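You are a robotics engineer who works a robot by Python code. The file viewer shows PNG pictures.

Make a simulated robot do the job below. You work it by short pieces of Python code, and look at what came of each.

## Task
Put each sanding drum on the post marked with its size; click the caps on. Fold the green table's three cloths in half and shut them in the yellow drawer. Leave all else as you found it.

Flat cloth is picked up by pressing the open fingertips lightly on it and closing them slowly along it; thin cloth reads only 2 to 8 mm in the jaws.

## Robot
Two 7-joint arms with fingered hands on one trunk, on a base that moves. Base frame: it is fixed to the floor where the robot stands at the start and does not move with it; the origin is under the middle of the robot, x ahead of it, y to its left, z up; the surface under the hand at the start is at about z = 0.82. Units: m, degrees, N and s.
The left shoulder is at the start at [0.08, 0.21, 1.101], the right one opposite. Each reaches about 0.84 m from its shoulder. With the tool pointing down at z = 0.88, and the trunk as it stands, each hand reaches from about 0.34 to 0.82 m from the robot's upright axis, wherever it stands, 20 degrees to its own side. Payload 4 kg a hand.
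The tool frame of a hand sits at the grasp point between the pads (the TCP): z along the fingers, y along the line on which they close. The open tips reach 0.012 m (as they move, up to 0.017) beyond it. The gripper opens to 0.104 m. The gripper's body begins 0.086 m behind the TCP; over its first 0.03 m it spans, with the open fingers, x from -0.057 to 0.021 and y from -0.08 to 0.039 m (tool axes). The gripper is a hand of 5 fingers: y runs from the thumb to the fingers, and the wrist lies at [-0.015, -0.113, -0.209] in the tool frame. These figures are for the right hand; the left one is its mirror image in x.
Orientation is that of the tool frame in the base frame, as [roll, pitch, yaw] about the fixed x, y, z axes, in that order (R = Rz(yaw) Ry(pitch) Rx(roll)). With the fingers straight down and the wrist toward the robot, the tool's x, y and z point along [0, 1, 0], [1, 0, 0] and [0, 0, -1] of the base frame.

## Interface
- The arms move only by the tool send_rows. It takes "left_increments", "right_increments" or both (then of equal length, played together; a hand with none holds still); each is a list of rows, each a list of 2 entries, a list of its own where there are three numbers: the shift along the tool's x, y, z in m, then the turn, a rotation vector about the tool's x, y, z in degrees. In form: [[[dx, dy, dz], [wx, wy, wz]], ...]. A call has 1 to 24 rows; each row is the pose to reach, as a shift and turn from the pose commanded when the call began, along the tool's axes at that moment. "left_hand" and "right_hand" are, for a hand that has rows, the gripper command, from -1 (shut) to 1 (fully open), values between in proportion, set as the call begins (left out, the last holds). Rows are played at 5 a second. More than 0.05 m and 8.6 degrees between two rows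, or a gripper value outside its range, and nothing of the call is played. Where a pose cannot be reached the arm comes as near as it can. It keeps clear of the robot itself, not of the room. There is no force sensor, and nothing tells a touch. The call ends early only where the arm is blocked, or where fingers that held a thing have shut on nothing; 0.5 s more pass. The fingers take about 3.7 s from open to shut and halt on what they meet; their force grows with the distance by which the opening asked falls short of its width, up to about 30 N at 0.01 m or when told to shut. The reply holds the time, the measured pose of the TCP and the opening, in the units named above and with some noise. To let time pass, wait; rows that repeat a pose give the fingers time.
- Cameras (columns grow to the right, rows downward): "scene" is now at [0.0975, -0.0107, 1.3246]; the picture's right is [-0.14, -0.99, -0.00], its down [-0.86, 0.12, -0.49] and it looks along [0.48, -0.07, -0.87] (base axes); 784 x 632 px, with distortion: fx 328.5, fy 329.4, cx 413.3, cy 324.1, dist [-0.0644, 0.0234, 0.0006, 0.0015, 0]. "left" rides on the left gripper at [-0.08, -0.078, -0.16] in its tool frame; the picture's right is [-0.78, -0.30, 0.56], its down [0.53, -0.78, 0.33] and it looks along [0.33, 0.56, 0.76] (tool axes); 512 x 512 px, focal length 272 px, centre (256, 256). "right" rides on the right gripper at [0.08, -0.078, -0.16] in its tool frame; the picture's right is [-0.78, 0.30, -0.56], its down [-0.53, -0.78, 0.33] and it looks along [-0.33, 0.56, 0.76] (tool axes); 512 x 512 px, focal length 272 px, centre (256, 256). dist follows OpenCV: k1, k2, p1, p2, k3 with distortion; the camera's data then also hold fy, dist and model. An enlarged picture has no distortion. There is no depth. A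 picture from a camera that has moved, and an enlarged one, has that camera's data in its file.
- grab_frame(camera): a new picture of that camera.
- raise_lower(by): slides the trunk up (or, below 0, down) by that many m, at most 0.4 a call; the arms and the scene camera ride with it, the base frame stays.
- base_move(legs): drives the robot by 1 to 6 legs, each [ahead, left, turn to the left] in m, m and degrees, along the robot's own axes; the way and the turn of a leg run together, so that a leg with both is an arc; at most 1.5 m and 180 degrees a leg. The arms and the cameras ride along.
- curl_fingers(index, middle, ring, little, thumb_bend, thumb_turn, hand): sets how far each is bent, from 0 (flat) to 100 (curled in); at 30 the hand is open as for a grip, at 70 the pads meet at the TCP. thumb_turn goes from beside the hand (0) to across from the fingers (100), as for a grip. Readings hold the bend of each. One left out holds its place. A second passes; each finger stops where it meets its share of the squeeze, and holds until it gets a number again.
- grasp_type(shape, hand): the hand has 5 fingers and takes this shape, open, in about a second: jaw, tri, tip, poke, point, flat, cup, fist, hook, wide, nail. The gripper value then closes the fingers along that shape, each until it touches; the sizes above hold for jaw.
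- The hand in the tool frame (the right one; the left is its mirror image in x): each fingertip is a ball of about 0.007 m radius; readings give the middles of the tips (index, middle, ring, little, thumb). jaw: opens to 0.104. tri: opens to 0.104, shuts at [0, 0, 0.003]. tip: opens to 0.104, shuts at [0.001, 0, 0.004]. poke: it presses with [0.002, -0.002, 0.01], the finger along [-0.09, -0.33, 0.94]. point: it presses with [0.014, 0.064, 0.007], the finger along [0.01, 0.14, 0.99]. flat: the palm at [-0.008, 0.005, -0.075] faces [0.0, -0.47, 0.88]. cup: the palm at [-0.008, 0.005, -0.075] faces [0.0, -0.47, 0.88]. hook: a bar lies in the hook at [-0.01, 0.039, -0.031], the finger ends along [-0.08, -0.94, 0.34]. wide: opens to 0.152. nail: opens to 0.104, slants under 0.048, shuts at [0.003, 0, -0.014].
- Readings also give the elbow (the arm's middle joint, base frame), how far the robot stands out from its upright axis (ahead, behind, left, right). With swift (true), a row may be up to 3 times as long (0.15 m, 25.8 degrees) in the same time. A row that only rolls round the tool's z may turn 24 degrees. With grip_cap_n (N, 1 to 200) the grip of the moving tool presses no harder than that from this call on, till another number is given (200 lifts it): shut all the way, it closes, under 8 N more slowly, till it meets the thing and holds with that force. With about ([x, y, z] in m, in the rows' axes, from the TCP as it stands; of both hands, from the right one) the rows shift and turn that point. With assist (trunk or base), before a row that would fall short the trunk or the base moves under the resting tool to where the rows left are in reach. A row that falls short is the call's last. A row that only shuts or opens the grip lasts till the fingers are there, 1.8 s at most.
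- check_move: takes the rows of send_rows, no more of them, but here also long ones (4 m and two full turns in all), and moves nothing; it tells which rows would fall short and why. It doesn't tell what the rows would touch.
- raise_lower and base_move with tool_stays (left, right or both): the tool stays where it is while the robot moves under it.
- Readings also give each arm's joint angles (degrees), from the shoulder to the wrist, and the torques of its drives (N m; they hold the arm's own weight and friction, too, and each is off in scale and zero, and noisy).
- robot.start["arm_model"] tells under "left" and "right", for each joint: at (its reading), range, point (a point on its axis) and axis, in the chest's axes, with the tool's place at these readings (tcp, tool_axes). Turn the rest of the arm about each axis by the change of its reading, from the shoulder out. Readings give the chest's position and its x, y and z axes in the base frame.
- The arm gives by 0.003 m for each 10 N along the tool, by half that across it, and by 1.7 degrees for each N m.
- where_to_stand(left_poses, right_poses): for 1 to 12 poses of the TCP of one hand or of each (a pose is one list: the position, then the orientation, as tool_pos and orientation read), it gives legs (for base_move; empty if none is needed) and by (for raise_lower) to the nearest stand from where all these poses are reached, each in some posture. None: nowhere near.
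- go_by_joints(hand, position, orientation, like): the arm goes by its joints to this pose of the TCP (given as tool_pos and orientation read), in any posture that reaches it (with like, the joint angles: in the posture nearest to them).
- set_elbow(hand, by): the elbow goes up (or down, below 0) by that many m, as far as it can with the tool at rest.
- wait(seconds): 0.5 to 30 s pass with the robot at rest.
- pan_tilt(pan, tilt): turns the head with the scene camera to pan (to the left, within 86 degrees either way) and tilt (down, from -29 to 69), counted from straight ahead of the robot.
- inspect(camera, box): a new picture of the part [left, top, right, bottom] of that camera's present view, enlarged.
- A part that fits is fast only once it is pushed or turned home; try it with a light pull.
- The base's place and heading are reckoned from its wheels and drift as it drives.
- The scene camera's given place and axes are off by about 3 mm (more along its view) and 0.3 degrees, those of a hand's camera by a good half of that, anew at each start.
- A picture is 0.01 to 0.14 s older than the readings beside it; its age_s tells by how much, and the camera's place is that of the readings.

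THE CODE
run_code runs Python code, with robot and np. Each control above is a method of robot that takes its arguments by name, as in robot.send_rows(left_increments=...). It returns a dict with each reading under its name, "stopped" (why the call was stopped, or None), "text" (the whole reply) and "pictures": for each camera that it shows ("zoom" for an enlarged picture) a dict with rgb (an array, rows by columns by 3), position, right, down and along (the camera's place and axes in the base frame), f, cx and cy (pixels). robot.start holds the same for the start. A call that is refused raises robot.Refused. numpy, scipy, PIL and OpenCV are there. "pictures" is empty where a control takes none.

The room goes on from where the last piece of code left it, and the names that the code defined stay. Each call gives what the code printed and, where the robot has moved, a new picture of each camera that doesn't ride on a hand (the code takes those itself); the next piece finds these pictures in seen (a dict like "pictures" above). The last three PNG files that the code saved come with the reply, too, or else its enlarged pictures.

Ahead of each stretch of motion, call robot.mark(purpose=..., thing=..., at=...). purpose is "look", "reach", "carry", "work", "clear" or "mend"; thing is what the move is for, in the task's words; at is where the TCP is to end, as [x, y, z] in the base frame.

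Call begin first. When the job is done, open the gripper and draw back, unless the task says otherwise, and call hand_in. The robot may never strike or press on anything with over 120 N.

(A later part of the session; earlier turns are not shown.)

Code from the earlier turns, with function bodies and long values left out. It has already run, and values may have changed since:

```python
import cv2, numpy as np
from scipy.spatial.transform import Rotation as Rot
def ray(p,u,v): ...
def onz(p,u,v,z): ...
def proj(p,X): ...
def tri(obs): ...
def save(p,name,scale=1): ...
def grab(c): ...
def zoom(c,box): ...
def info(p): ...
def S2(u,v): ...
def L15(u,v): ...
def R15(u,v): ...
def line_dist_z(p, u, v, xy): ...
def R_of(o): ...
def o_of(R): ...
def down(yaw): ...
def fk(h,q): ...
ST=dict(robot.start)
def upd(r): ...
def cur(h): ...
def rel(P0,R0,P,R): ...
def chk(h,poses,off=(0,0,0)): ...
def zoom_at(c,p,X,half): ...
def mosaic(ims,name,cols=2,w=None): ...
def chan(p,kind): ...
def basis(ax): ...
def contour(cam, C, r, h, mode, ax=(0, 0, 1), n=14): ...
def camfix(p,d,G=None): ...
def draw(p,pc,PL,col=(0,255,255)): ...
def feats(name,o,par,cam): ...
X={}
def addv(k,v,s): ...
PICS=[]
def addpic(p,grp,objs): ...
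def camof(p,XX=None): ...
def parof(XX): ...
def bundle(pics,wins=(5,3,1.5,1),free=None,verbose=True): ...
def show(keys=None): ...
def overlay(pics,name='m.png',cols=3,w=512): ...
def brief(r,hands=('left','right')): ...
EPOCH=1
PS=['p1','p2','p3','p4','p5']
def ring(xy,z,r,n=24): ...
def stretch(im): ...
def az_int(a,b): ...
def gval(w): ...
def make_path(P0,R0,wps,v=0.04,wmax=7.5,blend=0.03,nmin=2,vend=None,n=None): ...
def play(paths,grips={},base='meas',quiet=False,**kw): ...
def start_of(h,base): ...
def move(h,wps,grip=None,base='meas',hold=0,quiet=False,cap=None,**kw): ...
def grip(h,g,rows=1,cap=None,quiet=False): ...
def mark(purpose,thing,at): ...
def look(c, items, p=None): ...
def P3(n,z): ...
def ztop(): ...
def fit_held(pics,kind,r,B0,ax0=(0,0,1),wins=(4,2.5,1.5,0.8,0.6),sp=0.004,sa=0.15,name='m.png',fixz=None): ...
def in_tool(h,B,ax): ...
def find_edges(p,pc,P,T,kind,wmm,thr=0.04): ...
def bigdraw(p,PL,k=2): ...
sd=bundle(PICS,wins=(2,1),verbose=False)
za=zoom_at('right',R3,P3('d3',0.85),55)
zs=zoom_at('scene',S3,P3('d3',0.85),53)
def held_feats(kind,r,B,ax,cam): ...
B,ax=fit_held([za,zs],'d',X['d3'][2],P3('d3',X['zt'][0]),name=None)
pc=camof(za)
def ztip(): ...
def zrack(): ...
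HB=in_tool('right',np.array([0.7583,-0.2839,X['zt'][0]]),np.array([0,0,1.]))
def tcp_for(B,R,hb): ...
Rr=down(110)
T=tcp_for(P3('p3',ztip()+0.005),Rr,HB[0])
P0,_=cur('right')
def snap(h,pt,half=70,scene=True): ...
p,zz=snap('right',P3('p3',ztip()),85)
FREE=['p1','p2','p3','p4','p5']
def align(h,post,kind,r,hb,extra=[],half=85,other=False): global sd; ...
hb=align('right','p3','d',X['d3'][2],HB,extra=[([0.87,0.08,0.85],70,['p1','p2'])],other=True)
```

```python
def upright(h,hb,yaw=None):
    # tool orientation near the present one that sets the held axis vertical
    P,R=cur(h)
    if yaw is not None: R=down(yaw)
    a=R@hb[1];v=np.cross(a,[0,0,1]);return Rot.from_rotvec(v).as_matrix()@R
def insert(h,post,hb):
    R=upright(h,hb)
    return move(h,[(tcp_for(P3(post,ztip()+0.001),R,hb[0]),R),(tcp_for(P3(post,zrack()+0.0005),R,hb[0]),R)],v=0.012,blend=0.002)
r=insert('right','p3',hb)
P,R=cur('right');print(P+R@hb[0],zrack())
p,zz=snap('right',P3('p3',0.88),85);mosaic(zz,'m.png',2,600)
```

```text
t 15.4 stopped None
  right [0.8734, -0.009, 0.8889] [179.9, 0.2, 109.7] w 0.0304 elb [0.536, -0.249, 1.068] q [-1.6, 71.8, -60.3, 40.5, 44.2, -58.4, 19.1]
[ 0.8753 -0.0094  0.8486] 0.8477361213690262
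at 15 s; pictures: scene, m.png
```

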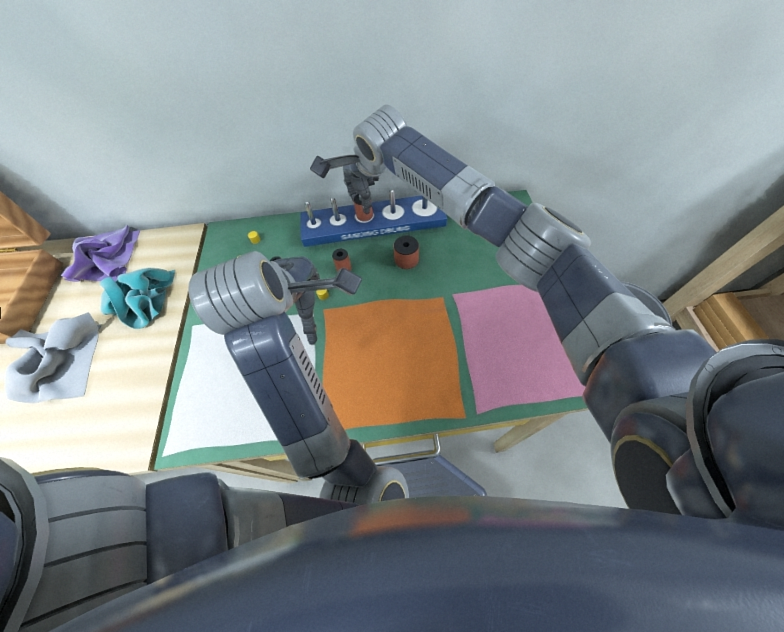

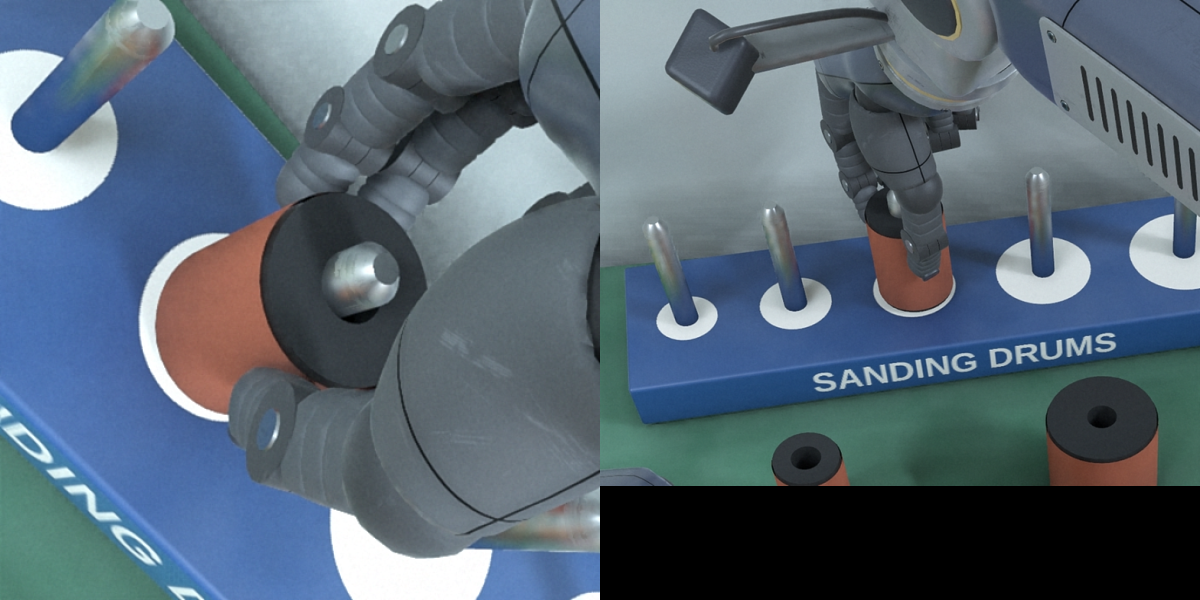

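```python
def pick_drum(h,n,yaw,pre,w_open,label):
    T=P3(n,ztop()-0.009);R=down(yaw)
    mark('reach',label,T)
    move(h,pre+[(T+[0,0,0.055],R),(T,R)],grip=gval(w_open),blend=0.025)
    r=grip(h,-1,cap=10)
    P,Rm=cur(h)
    return in_tool(h,P3(n,X['zt'][0]),np.array([0,0,1.]))
def release(h,w,label,at):
    mark('clear',label,at);return grip(h,gval(w),quiet=True)
P0,R0_=cur('right')
release('right',0.056,'39 mm sanding drum',P0+[0,0,0.06])
FREE.remove('p3')
HB=pick_drum('right','d4',88,[(P0+[0,0,0.065],R0_),([0.875,-0.22,0.95],down(95))],0.068,'46 mm sanding drum')
p,zz=snap('right',P3('d4',0.845),70)
B,ax=fit_held(zz,'d',X['d4'][2],P3('d4',X['zt'][0]),fixz=0.0003);print(P3('d4',X['zt'][0]),HB,in_tool('right',B,ax))
```

```text
t 20.5 stopped None
  right [0.8766, -0.3179, 0.8594] [-179.7, -0.4, 88.1] w 0.0676 elb [0.47, -0.396, 1.033] q [32.2, 64.5, -59.5, 50.9, 43.3, -58.8, 13.9]
t 22.6 stopped None
  right [0.8769, -0.3171, 0.8593] [-179.8, -0.5, 88.1] w 0.0367 elb [0.47, -0.396, 1.033] q [32.1, 64.5, -59.4, 50.9, 43.3, -58.7, 13.9]
  tips [[0.0076, 0.0228, 0.0039], [-0.0096, 0.0224, 0.0041], [-0.0249, -0.0066, -0.0612], [-0.037, -0.0078, -0.0672], [0.0011, -0.0298, 0.0041]] [58.0, 58.0, 99.0, 100.0, 55.0, 100.0]
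held: bottom [ 0.8764 -0.3175  0.8199] tilt deg [-0.5282  0.3186] n 174 inl 117 sd [0.1244 0.0619 0.1719 0.1361 0.1125]
[ 0.8761 -0.3171  0.8195] (array([-0.0004, -0.0007,  0.0398]), array([ 0.0087, -0.0035, -1.    ])) (array([-0.0007, -0.0004,  0.0394]), array([ 0.014 , -0.0129, -0.9998]))
at 23 s; pictures: scene, m.png
```

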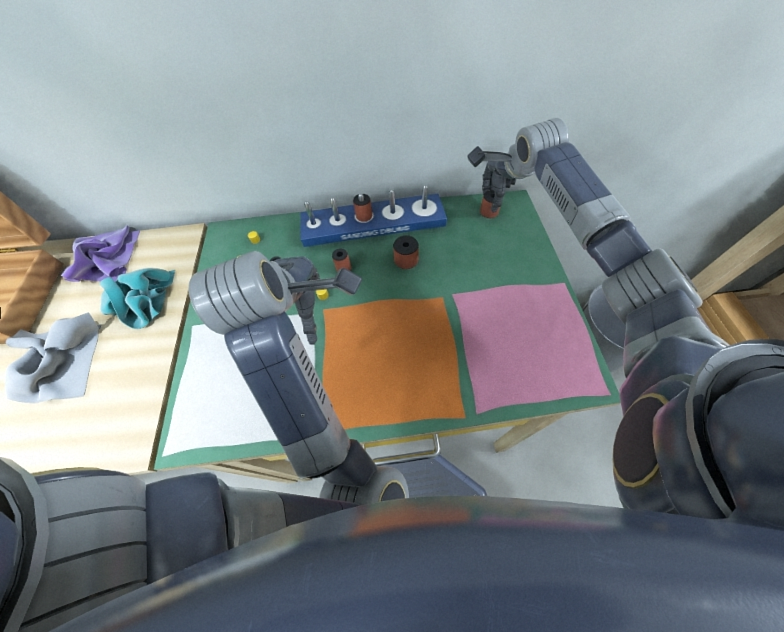

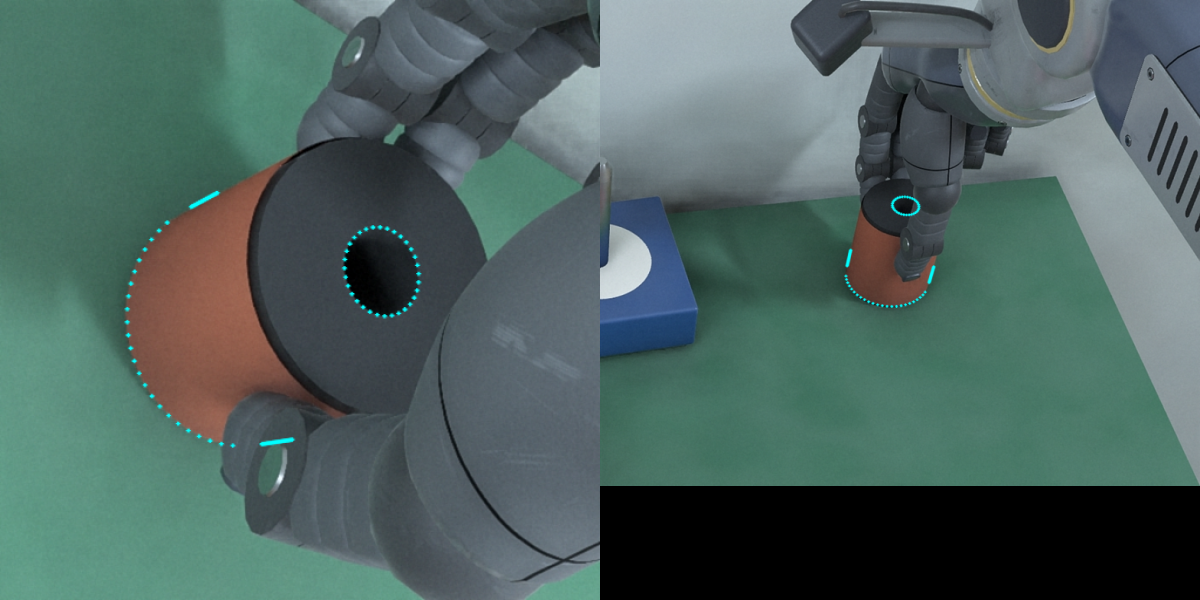

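```python
def carry_drum(h,post,hb,yaw,label,lift=0.975):
    P0,R0=cur(h);R=upright(h,hb,yaw);T=tcp_for(P3(post,ztip()+0.005),R,hb[0])
    mark('carry',label,tcp_for(P3(post,zrack()),R,hb[0]))
    up=np.array([P0[0],P0[1],lift]);up[:2]+=0.12*(T-P0)[:2]
    return move(h,[(up,R0),(np.r_[T[:2],lift],R),(T,R)],blend=0.04)
HB=(np.array([-0.0006,-0.0005,0.0396]),HB[1])
r=carry_drum('right','p4',HB,103,'46 mm sanding drum')
hb=align('right','p4','d',X['d4'][2],HB,other=True);print(hb,HB)
```

```text
t 25.2 stopped None
  right [0.8784, -0.0759, 0.9529] [-179.6, -0.3, 102.8] w 0.0359 elb [0.539, -0.294, 1.091] q [7.3, 76.5, -59.9, 48.7, 45.8, -67.9, 22.8]
held: bottom [ 0.8777 -0.0778  0.9134] tilt deg [-0.3768  1.9064] n 201 inl 173 sd [0.1324 0.0296 0.0884 0.1724 0.075 ]
predicted [ 0.8777 -0.0765  0.9133] post [ 0.8782 -0.0775] err mm [-0.4769 -0.3039] gap 3.5417840966882608 zt [0.8196]
(array([-0.0019, -0.0008,  0.0395]), array([ 0.0391, -0.006 , -0.9992])) (array([-0.0006, -0.0005,  0.0396]), array([ 0.0087, -0.0035, -1.    ]))
at 25 s; pictures: scene, m.png
```

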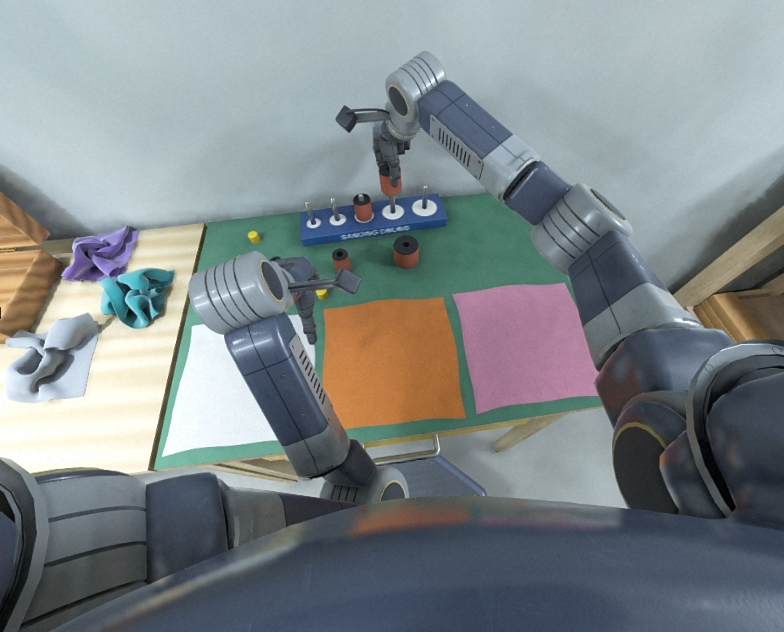

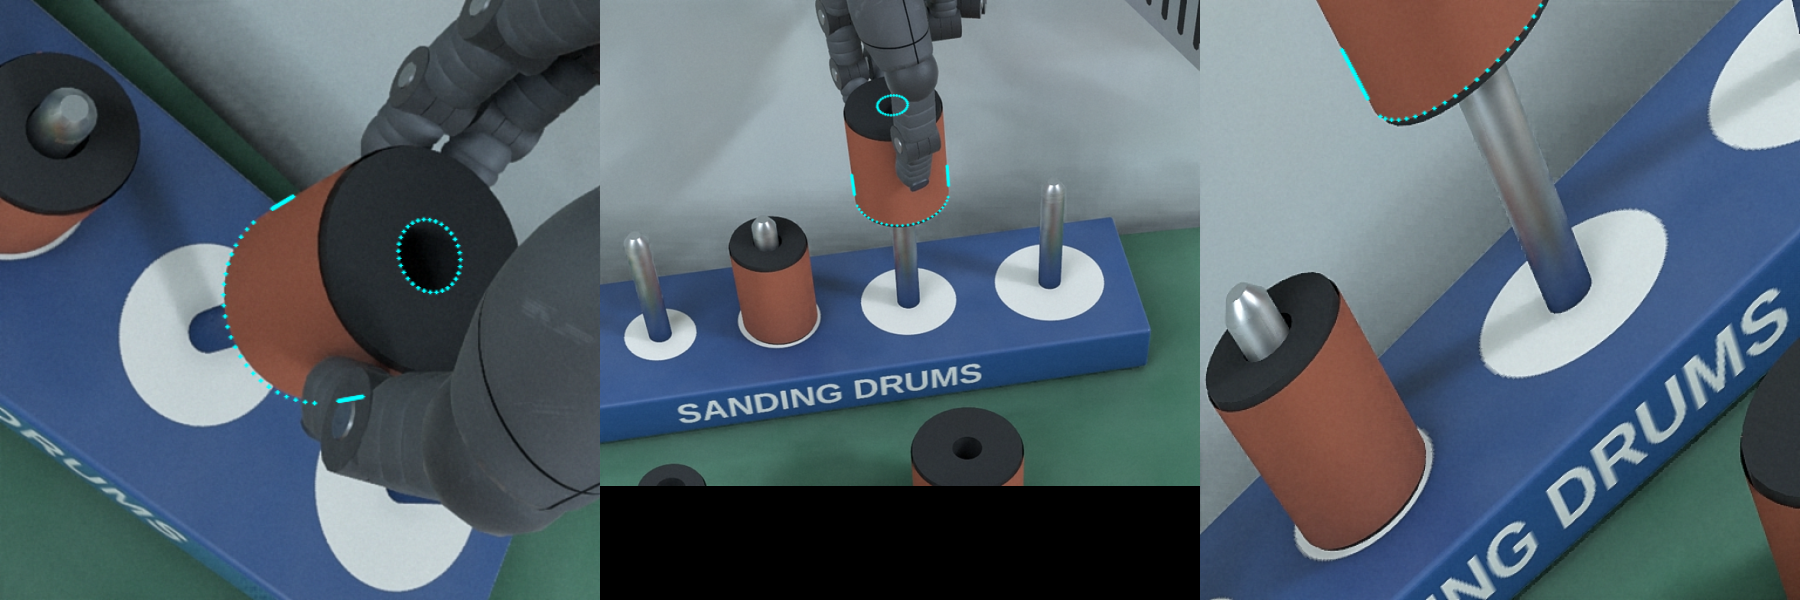

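```python
r=insert('right','p4',hb)
P,R=cur('right');print(P+R@hb[0],zrack())
p,zz=snap('right',P3('p4',0.88),85);mosaic(zz,'m.png',2,600)
```

```text
t 27.3 stopped None
  right [0.8797, -0.0774, 0.8876] [-179.7, -2.0, 102.8] w 0.0361 elb [0.527, -0.293, 1.057] q [7.4, 69.6, -59.9, 46.3, 43.5, -60.3, 21.8]
[ 0.8788 -0.0782  0.848 ] 0.8478168191063278
at 27 s; pictures: scene, m.png
```

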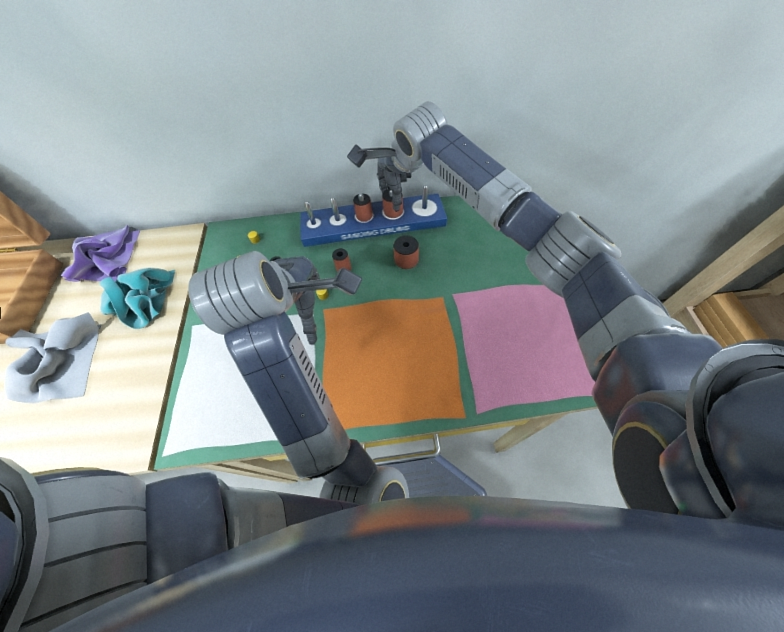

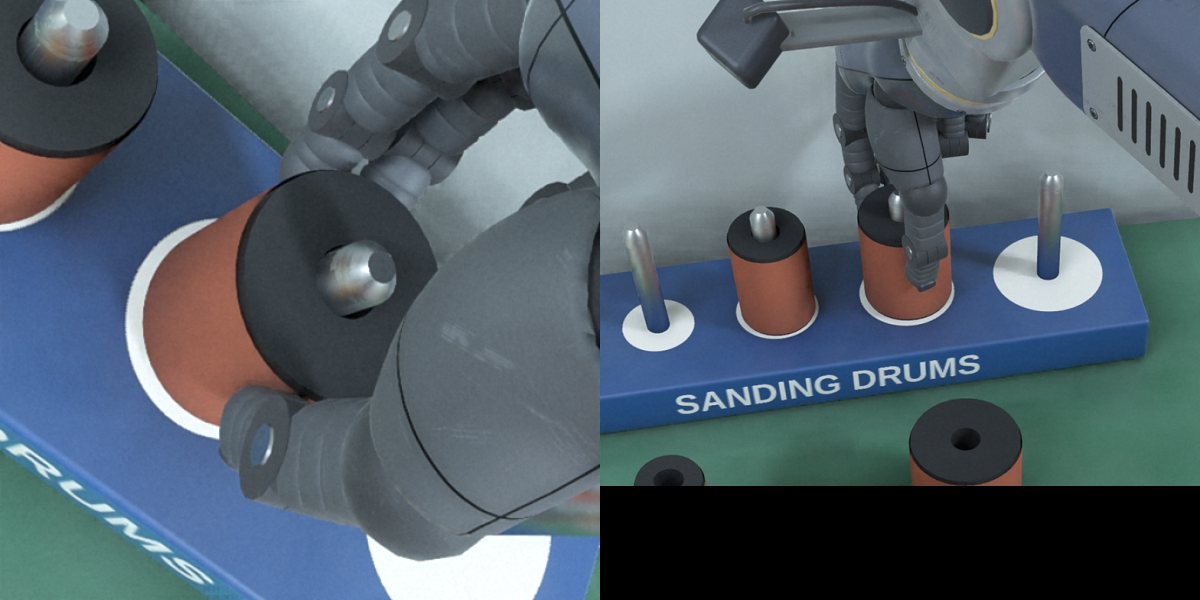

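```python
def pick_drum(h,n,yaw,pre,w_open,label,cap=14):
    T=P3(n,ztop()-0.009);R=down(yaw)
    mark('reach',label,T)
    move(h,pre+[(T+[0,0,0.055],R),(T,R)],grip=gval(w_open),blend=0.025)
    r=grip(h,-1,cap=cap)
    p,zz=snap(h,P3(n,0.845),70)
    B,ax=fit_held(zz,'d',X[n][2],P3(n,X['zt'][0]),fixz=0.0003,name='g.png');print(P3(n,X['zt'][0]))
    return in_tool(h,B,np.array([0,0,1.]))
P0,R0_=cur('right')
release('right',0.062,'46 mm sanding drum',P0+[0,0,0.06])
FREE.remove('p4')
HB=pick_drum('right','d5',100,[(P0+[0,0,0.062],R0_),([0.78,-0.09,0.95],down(100))],0.076,'54 mm sanding drum');print(HB)
assert 0.038<ST['right_grip_width']<0.056 and np.abs(HB[0][:2]).max()<0.005
r=carry_drum('right','p5',HB,97,'54 mm sanding drum')
hb=align('right','p5','d',X['d5'][2],HB,other=True);print(hb,HB)
```

```text
t 31.7 stopped None
  right [0.7508, -0.0927, 0.8608] [179.9, -0.2, 100.4] w 0.0775 elb [0.467, -0.364, 0.999] q [25.8, 56.1, -72.8, 85.5, 30.0, -73.0, 41.5]
t 33.8 stopped None
  right [0.7507, -0.0928, 0.8607] [179.9, -0.2, 100.4] w 0.0439 elb [0.467, -0.364, 0.999] q [25.8, 56.1, -72.8, 85.5, 30.0, -73.0, 41.5]
  tips [[0.0086, 0.0285, 0.004], [-0.0092, 0.0277, 0.0038], [-0.0252, -0.0073, -0.0598], [-0.0356, -0.007, -0.0657], [-0.0001, -0.0321, 0.003]] [54.0, 54.0, 98.0, 99.0, 53.0, 100.0]
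held: bottom [ 0.7508 -0.093   0.8201] tilt deg [0.0496 0.3571] n 155 inl 127 sd [0.1826 0.0409 0.2457 0.1812 0.1203]
[ 0.7515 -0.0928  0.8196]
(array([-0.0004,  0.    ,  0.0406]), array([ 0.0035,  0.0017, -1.    ]))
t 36.1 stopped None
  right [0.8825, -0.1537, 0.956] [179.8, -0.2, 97.0] w 0.0434 elb [0.524, -0.338, 1.084] q [16.6, 75.2, -59.7, 53.8, 45.2, -69.3, 23.1]
held: bottom [ 0.8837 -0.1538  0.9148] tilt deg [-0.8296 -0.1983] n 166 inl 105 sd [0.1475 0.0373 0.1408 0.1644 0.1024]
predicted [ 0.8827 -0.1539  0.9154] post [ 0.882  -0.1536] err mm [ 1.6964 -0.1742] gap 4.881399933620023 zt [0.8197]
(array([-0.0004,  0.0011,  0.0412]), array([ 0.0018, -0.0113, -0.9999])) (array([-0.0004,  0.    ,  0.0406]), array([ 0.0035,  0.0017, -1.    ]))
at 36 s; pictures: scene, g.png, m.png
```

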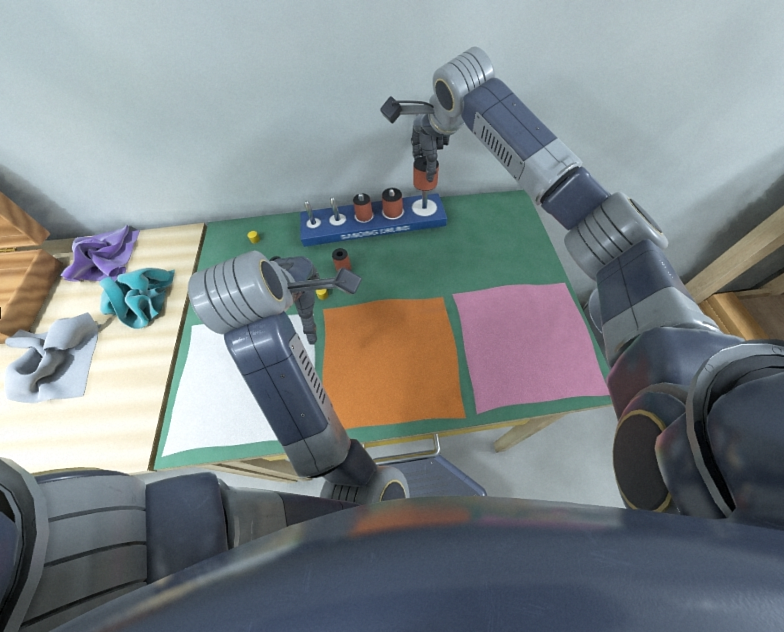

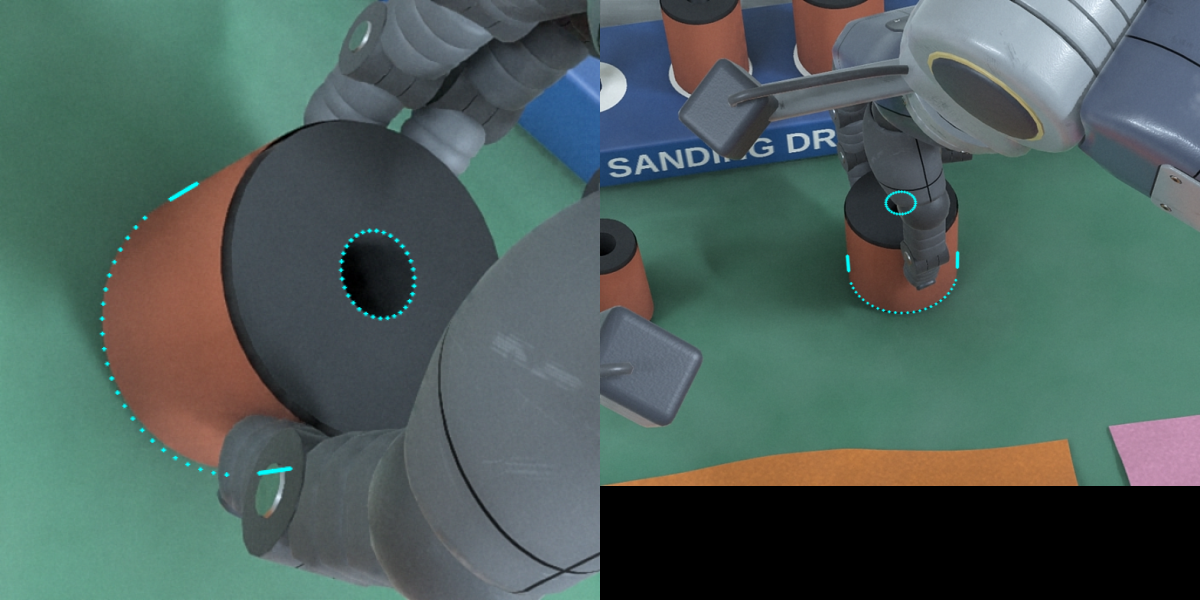

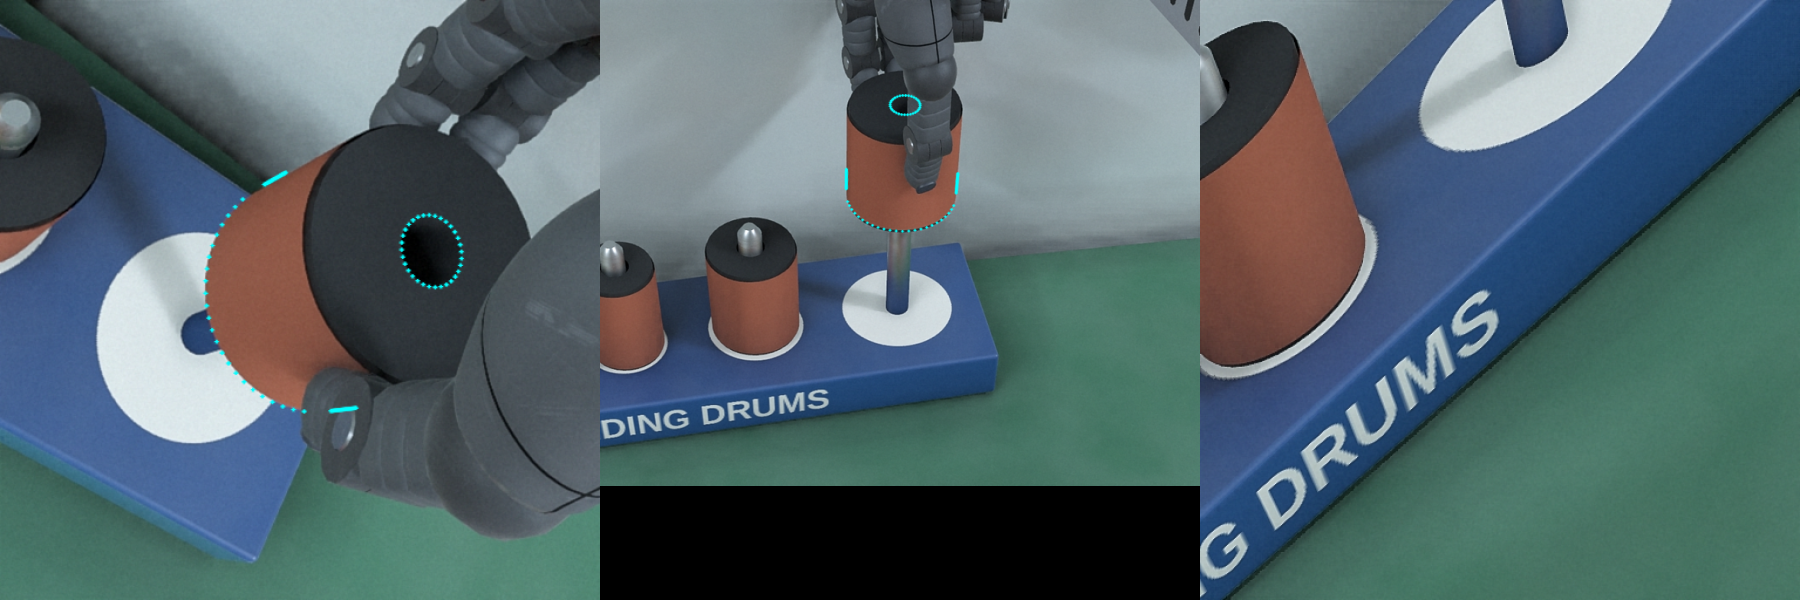

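```python
r=insert('right','p5',hb)
P,R=cur('right');print(P+R@hb[0],zrack())
p,zz=snap('right',P3('p5',0.88),85);mosaic(zz,'m.png',2,600)
MOUNT={}
for h in('left','right'):
    p=grab(h);P,R=cur(h);MOUNT[h]={k:R.T@(p[k]-(P if k=='position' else 0)) for k in('position','right','down','along')}
def vcam(h,P,R):
    q={k:R@v+(np.array(P) if k=='position' else 0) for k,v in MOUNT[h].items()};q.update(f=271.6,cx=256,cy=256);return q
for yaw in (105,115,125):
    print(yaw,proj(vcam('right',[0.64,-0.24,0.96],down(yaw)),[P3(n,0.92) for n in PS]).round().tolist())
```

```text
t 38.0 stopped None
  right [0.8815, -0.1541, 0.8891] [-179.6, 0.1, 97.0] w 0.0442 elb [0.514, -0.333, 1.0519] q [16.1, 68.7, -61.1, 51.5, 41.5, -63.0, 23.0]
[ 0.8823 -0.1545  0.8478] 0.8478735130750694
105 [[122.0, -51.0], [161.0, -6.0], [200.0, 40.0], [241.0, 87.0], [282.0, 134.0]]
115 [[184.0, -14.0], [212.0, 25.0], [241.0, 66.0], [273.0, 110.0], [306.0, 157.0]]
125 [[234.0, 21.0], [254.0, 55.0], [276.0, 92.0], [300.0, 134.0], [327.0, 181.0]]
at 38 s; pictures: scene, m.png
```

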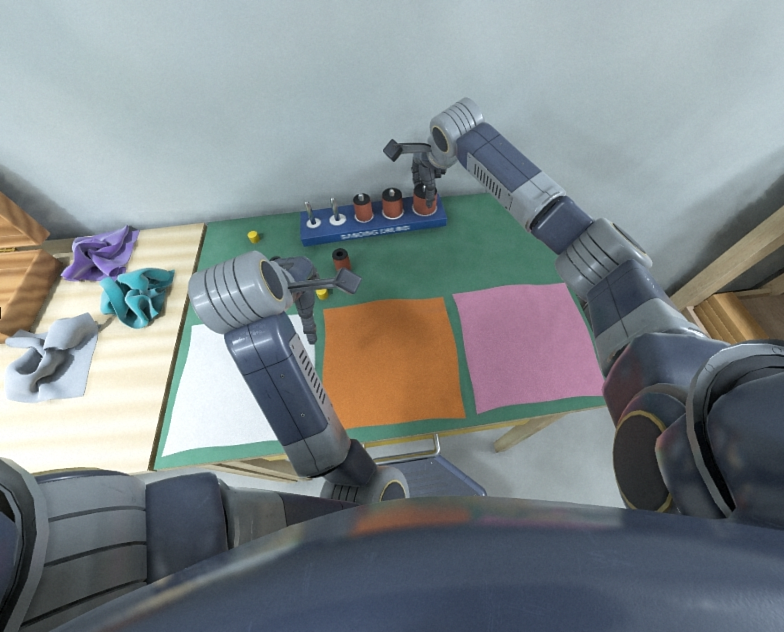

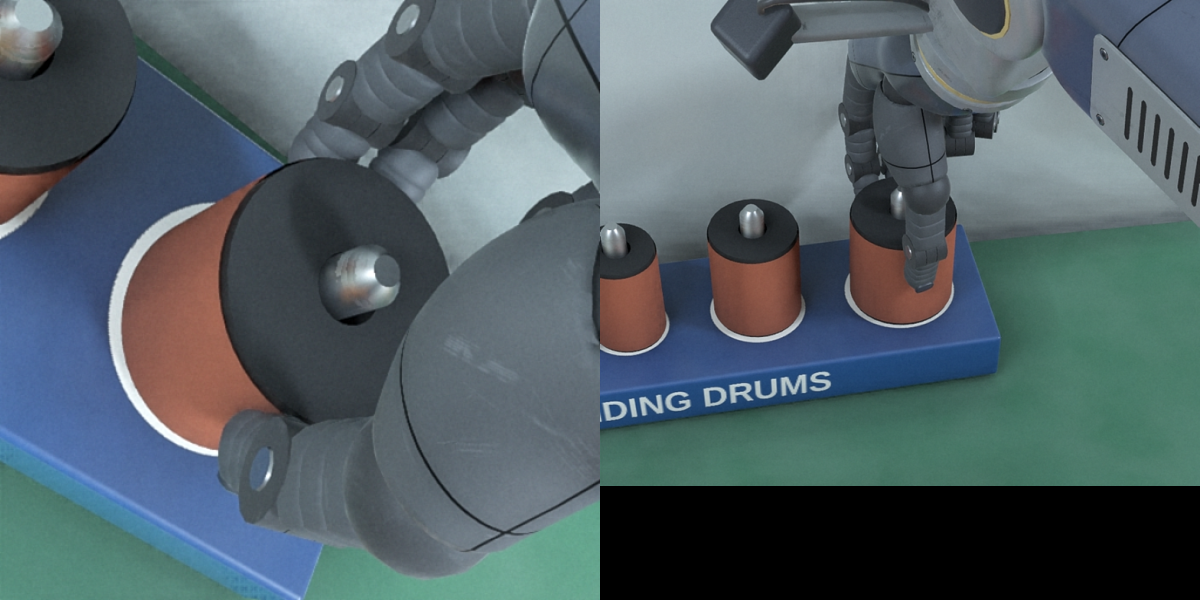

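```python
P0,R0_=cur('right')
release('right',0.070,'54 mm sanding drum',[0.68,-0.24,0.96])
FREE.remove('p5')
move('right',[(P0+[0,0,0.065],R0_),([0.68,-0.24,0.96],down(120))],blend=0.025)
mark('reach','33 mm sanding drum',P3('d2',ztop()-0.009))
r=upd(robot.grasp_type(shape='tri',hand='left'))
HB=pick_drum('left','d2',80,[],0.058,'33 mm sanding drum');print(HB)
assert 0.018<ST['left_grip_width']<0.035 and np.abs(HB[0][:2]).max()<0.005
r=carry_drum('left','p2',HB,79,'33 mm sanding drum')
hb=align('left','p2','d',X['d2'][2],HB,other=True);print(hb,HB)
```

```text
t 42.0 stopped None
  right [0.6794, -0.2396, 0.9601] [179.9, -0.2, 119.8] w 0.0707 elb [0.382, -0.456, 1.005] q [55.3, 58.4, -61.2, 103.7, 60.0, -84.3, 1.8]
t 45.7 stopped None
  left [0.7447, 0.0485, 0.8611] [180.0, -0.1, 79.8] w 0.0572 elb [0.368, 0.007, 0.953] q [-52.1, 45.5, 58.8, 88.1, -26.1, -75.9, -22.9]
t 47.8 stopped None
  left [0.7448, 0.0484, 0.861] [-179.9, -0.1, 79.8] w 0.025 elb [0.368, 0.007, 0.953] q [-52.1, 45.5, 58.7, 88.1, -26.1, -75.9, -22.9]
  tips [[-0.0094, 0.0189, 0.0042], [0.0094, 0.0169, 0.0042], [0.0246, -0.0072, -0.0613], [0.0361, -0.0078, -0.0667], [0.0001, -0.0216, 0.0034]] [62.0, 63.0, 99.0, 100.0, 58.0, 100.0]
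held: bottom [0.7452 0.0477 0.8201] tilt deg [-1.791  0.363] n 147 inl 125 sd [0.1341 0.042  0.2026 0.1233 0.1142]
[0.7453 0.0477 0.8197]
(array([-0.0006,  0.0006,  0.0409]), array([ 0.0017, -0.0017, -1.    ]))
t 49.8 stopped None
  left [0.8708, 0.0548, 0.9566] [-179.8, 0.0, 79.2] w 0.0231 elb [0.4871, 0.026, 1.06] q [-30.5, 70.8, 49.3, 55.3, -35.8, -74.0, -21.1]
held: bottom [0.8709 0.0545 0.9158] tilt deg [-1.3405 -0.4155] n 228 inl 134 sd [0.0651 0.0349 0.113  0.1548 0.089 ]
predicted [0.8711 0.0541 0.9157] post [0.8712 0.0531] err mm [-0.3883  1.378 ] gap 5.9099564739207855 zt [0.8197]
(array([-0.0003,  0.0003,  0.0408]), array([-0.0115, -0.0251, -0.9996])) (array([-0.0006,  0.0006,  0.0409]), array([ 0.0017, -0.0017, -1.    ]))
at 50 s; pictures: scene, g.png, m.png
```

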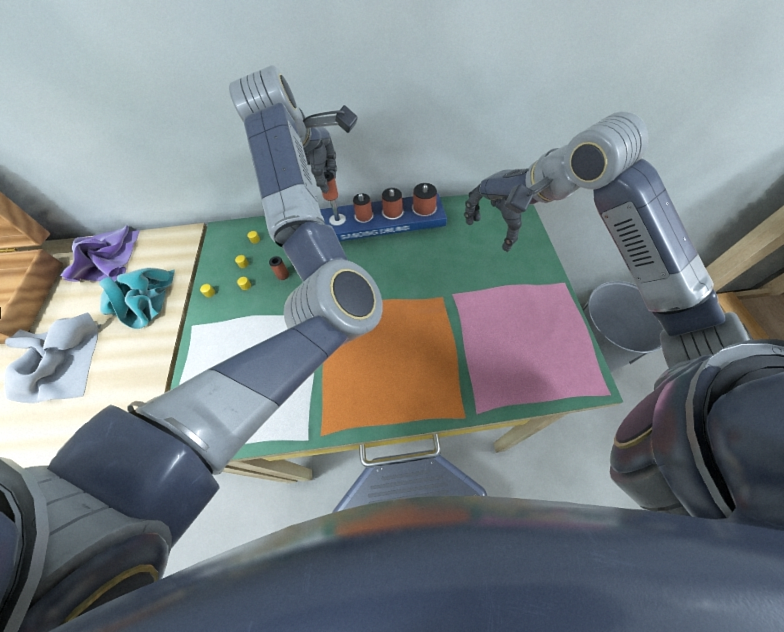

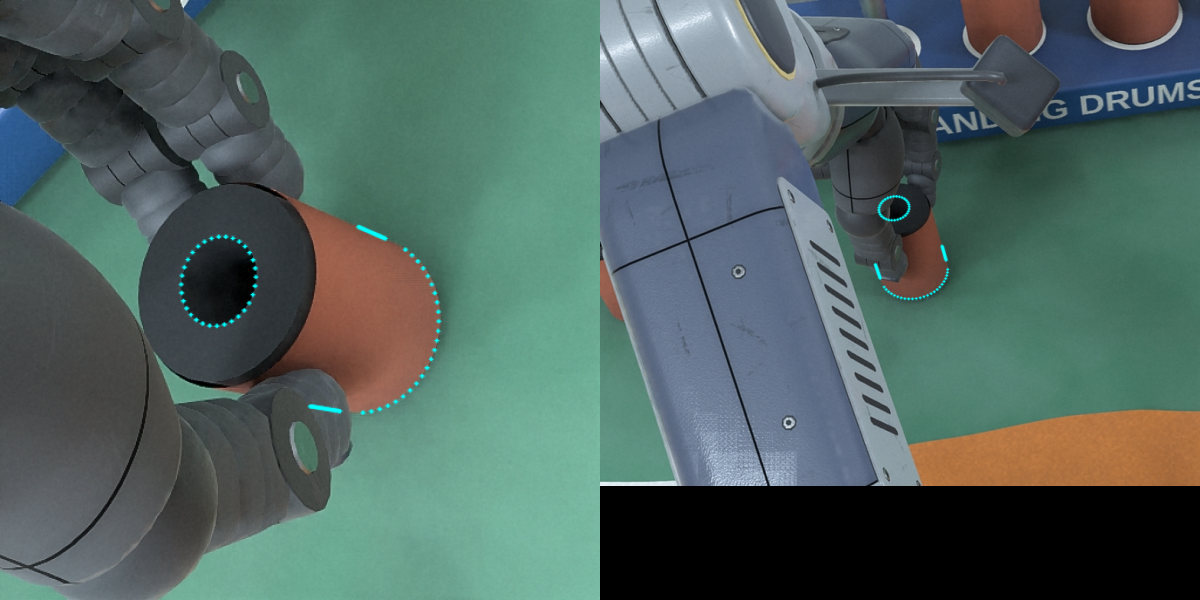

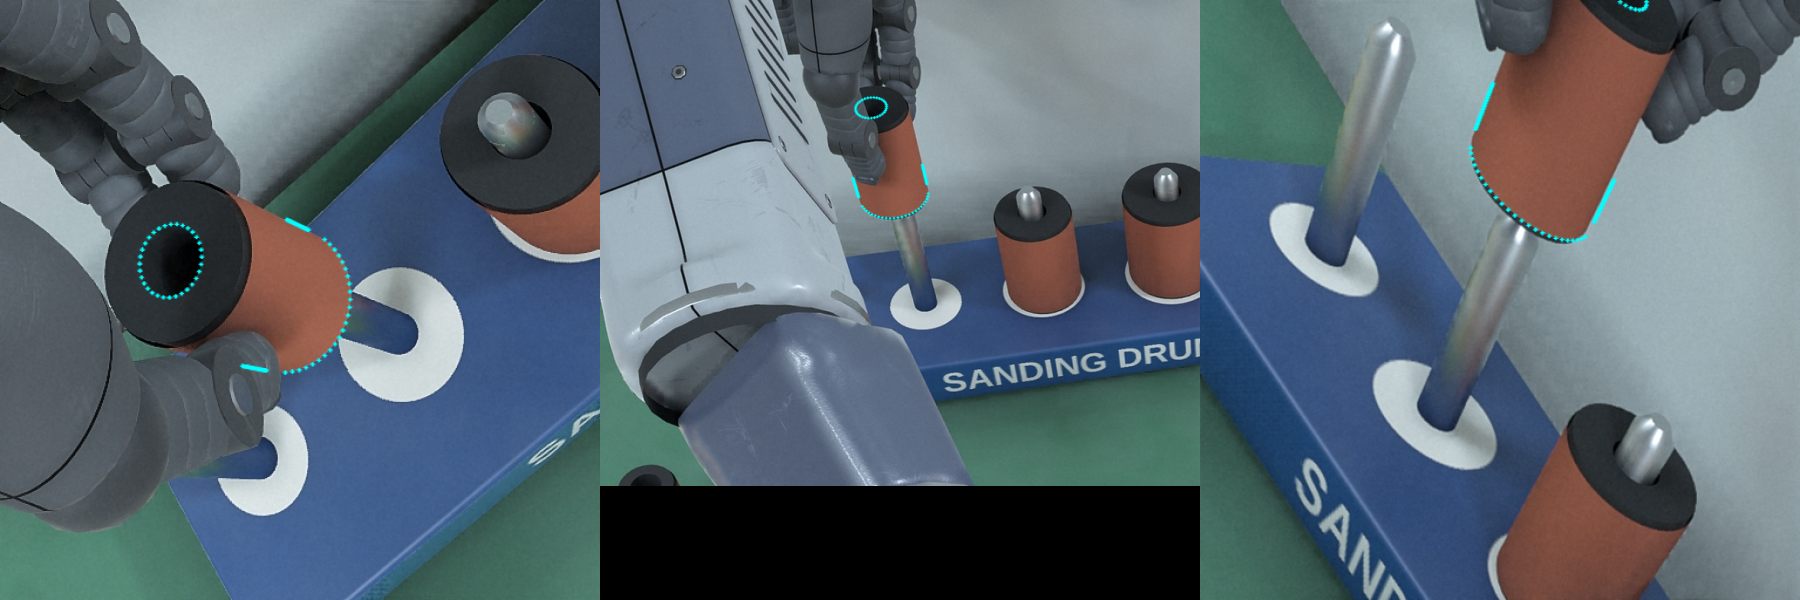

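```python
v=look('scene',[([0.77,0.26,0.83],56,['d1','c2','c3','c4','c5'])]);sd=bundle(PICS,wins=(2,1),verbose=False);show(['zt','d1','c1','c2','c3','c4','c5'])
r=insert('left','p2',hb)
P,R=cur('left');print(P+R@hb[0],zrack())
p,zz=snap('left',P3('p2',0.88),85);p2,z2=snap('right',P3('p2',0.89),50,scene=False);mosaic(zz+z2,'m.png',3,600)
```

```text
zt [819.7051] +- [1.14]
d1 [746.7348 181.6268  13.5267] +- [0.83 0.74 0.04]
c1 [680.5972  93.5335   0.    ] +- [ 0.77  0.69 30.  ]
c2 [730.4067 261.9795   0.    ] +- [ 0.86  0.78 30.  ]
c3 [723.041  339.9712   0.    ] +- [ 0.9   0.83 30.  ]
c4 [793.1672 274.3959   0.    ] +- [ 0.9  0.8 30. ]
c5 [864.6683 255.2482   0.    ] +- [ 0.94  0.82 30.  ]
t 51.9 stopped None
  left [0.8722, 0.0528, 0.8884] [-178.8, 0.8, 79.2] w 0.0239 elb [0.478, 0.036, 1.032] q [-29.5, 64.9, 50.6, 51.4, -32.6, -67.0, -20.4]
[0.8715 0.0521 0.8476] 0.8478987511996999
at 52 s; pictures: scene, m.png
```

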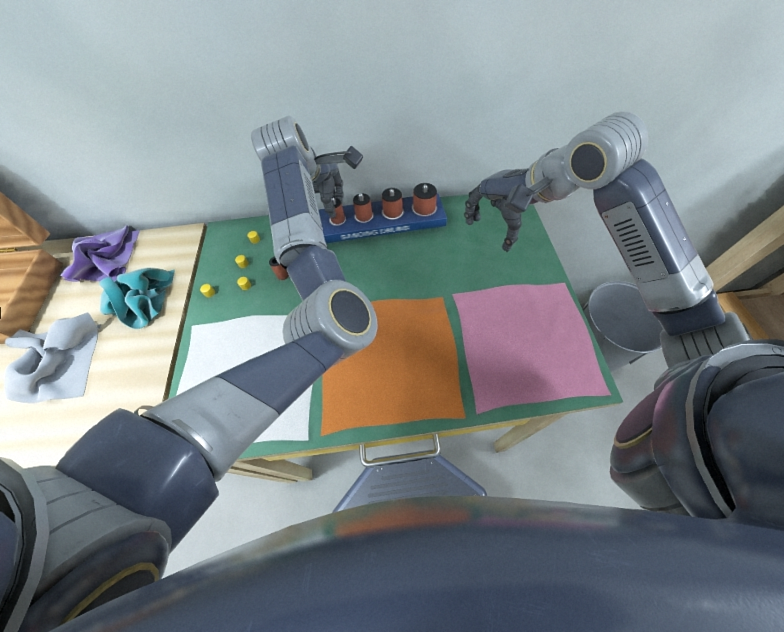

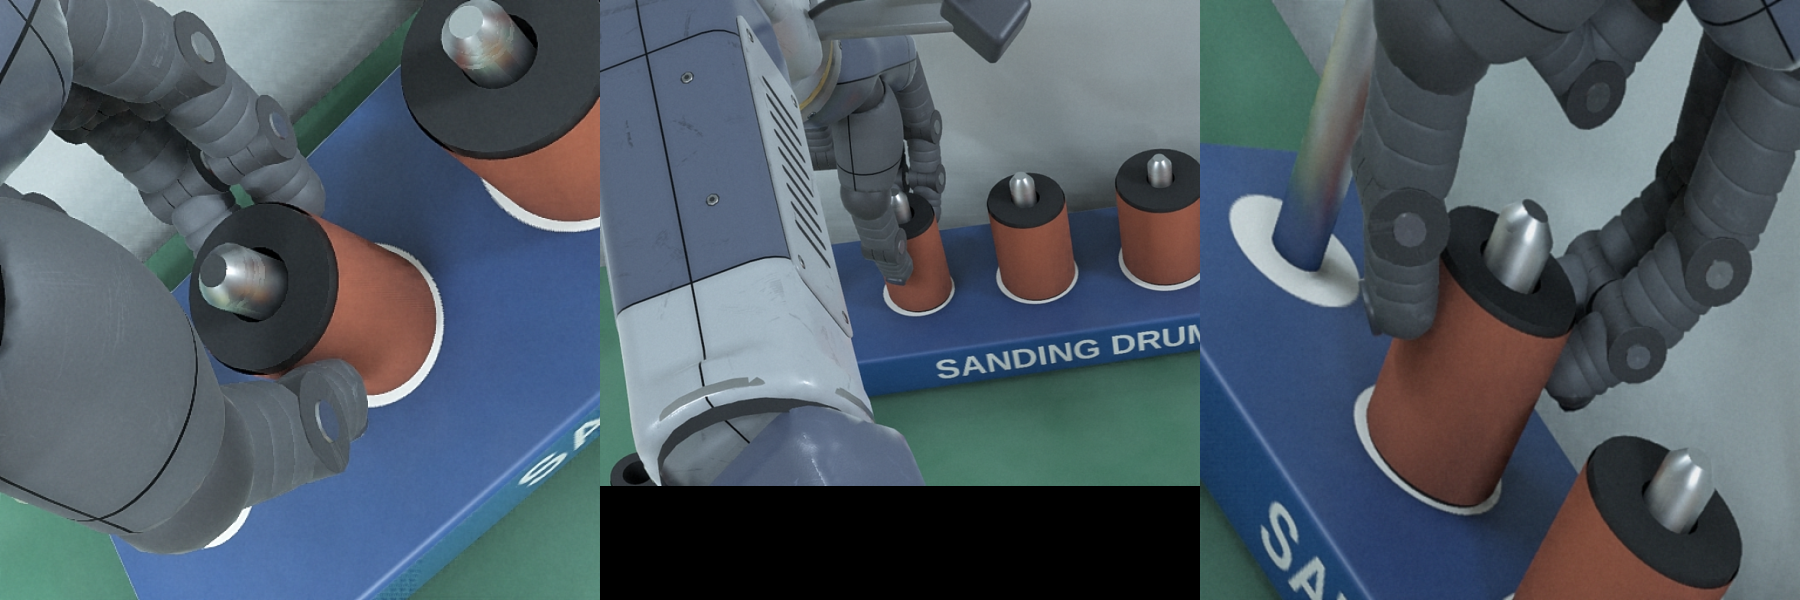

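```python
P0,R0_=cur('left')
release('left',0.048,'33 mm sanding drum',P0+[0,0,0.06])
FREE.remove('p2')
HB=pick_drum('left','d1',86,[(P0+[0,0,0.062],R0_),([0.775,0.152,0.95],down(85))],0.050,'27 mm sanding drum');print(HB)
assert 0.012<ST['left_grip_width']<0.03 and np.abs(HB[0][:2]).max()<0.005
r=carry_drum('left','p1',HB,82,'27 mm sanding drum')
hb=align('left','p1','d',X['d1'][2],HB,other=True);print(hb,HB)
```

```text
t 56.0 stopped None
  left [0.7462, 0.1821, 0.8605] [-179.8, 0.1, 85.8] w 0.0491 elb [0.41, 0.04, 0.955] q [-37.1, 45.8, 62.8, 91.1, -20.5, -80.2, -36.1]
t 57.9 stopped None
  left [0.7462, 0.1821, 0.8608] [-179.8, 0.0, 85.8] w 0.0174 elb [0.41, 0.04, 0.955] q [-37.1, 45.9, 62.8, 91.1, -20.6, -80.2, -36.1]
  tips [[-0.0094, 0.0159, 0.0046], [0.0093, 0.0142, 0.0038], [0.0251, -0.0078, -0.0605], [0.0363, -0.0078, -0.0662], [-0.0018, -0.018, 0.003]] [63.0, 65.0, 98.0, 99.0, 62.0, 100.0]
held: bottom [0.7459 0.1815 0.8199] tilt deg [ 0.2033 -0.3166] n 169 inl 126 sd [0.1523 0.0692 0.2337 0.144  0.1033]
[0.7467 0.1816 0.8197]
(array([-0.0006, -0.0001,  0.0409]), array([-0.    , -0.0035, -1.    ]))
t 60.1 stopped None
  left [0.8691, 0.1105, 0.9562] [-179.9, -0.3, 82.3] w 0.0174 elb [0.495, 0.045, 1.052] q [-26.2, 69.3, 49.0, 58.9, -33.7, -76.0, -24.1]
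held: bottom [0.8703 0.1106 0.9157] tilt deg [-9.449  -3.3975] n 170 inl 106 sd [0.0823 0.059  0.1314 0.1348 0.143 ]
predicted [0.8689 0.1102 0.9153] post [0.8682 0.1092] err mm [2.0713 1.3701] gap 5.806142215522558 zt [0.8197]
(array([0.    , 0.0012, 0.0405]), array([-0.0745, -0.1549, -0.9851])) (array([-0.0006, -0.0001,  0.0409]), array([-0.    , -0.0035, -1.    ]))
at 60 s; pictures: scene, g.png, m.png
```

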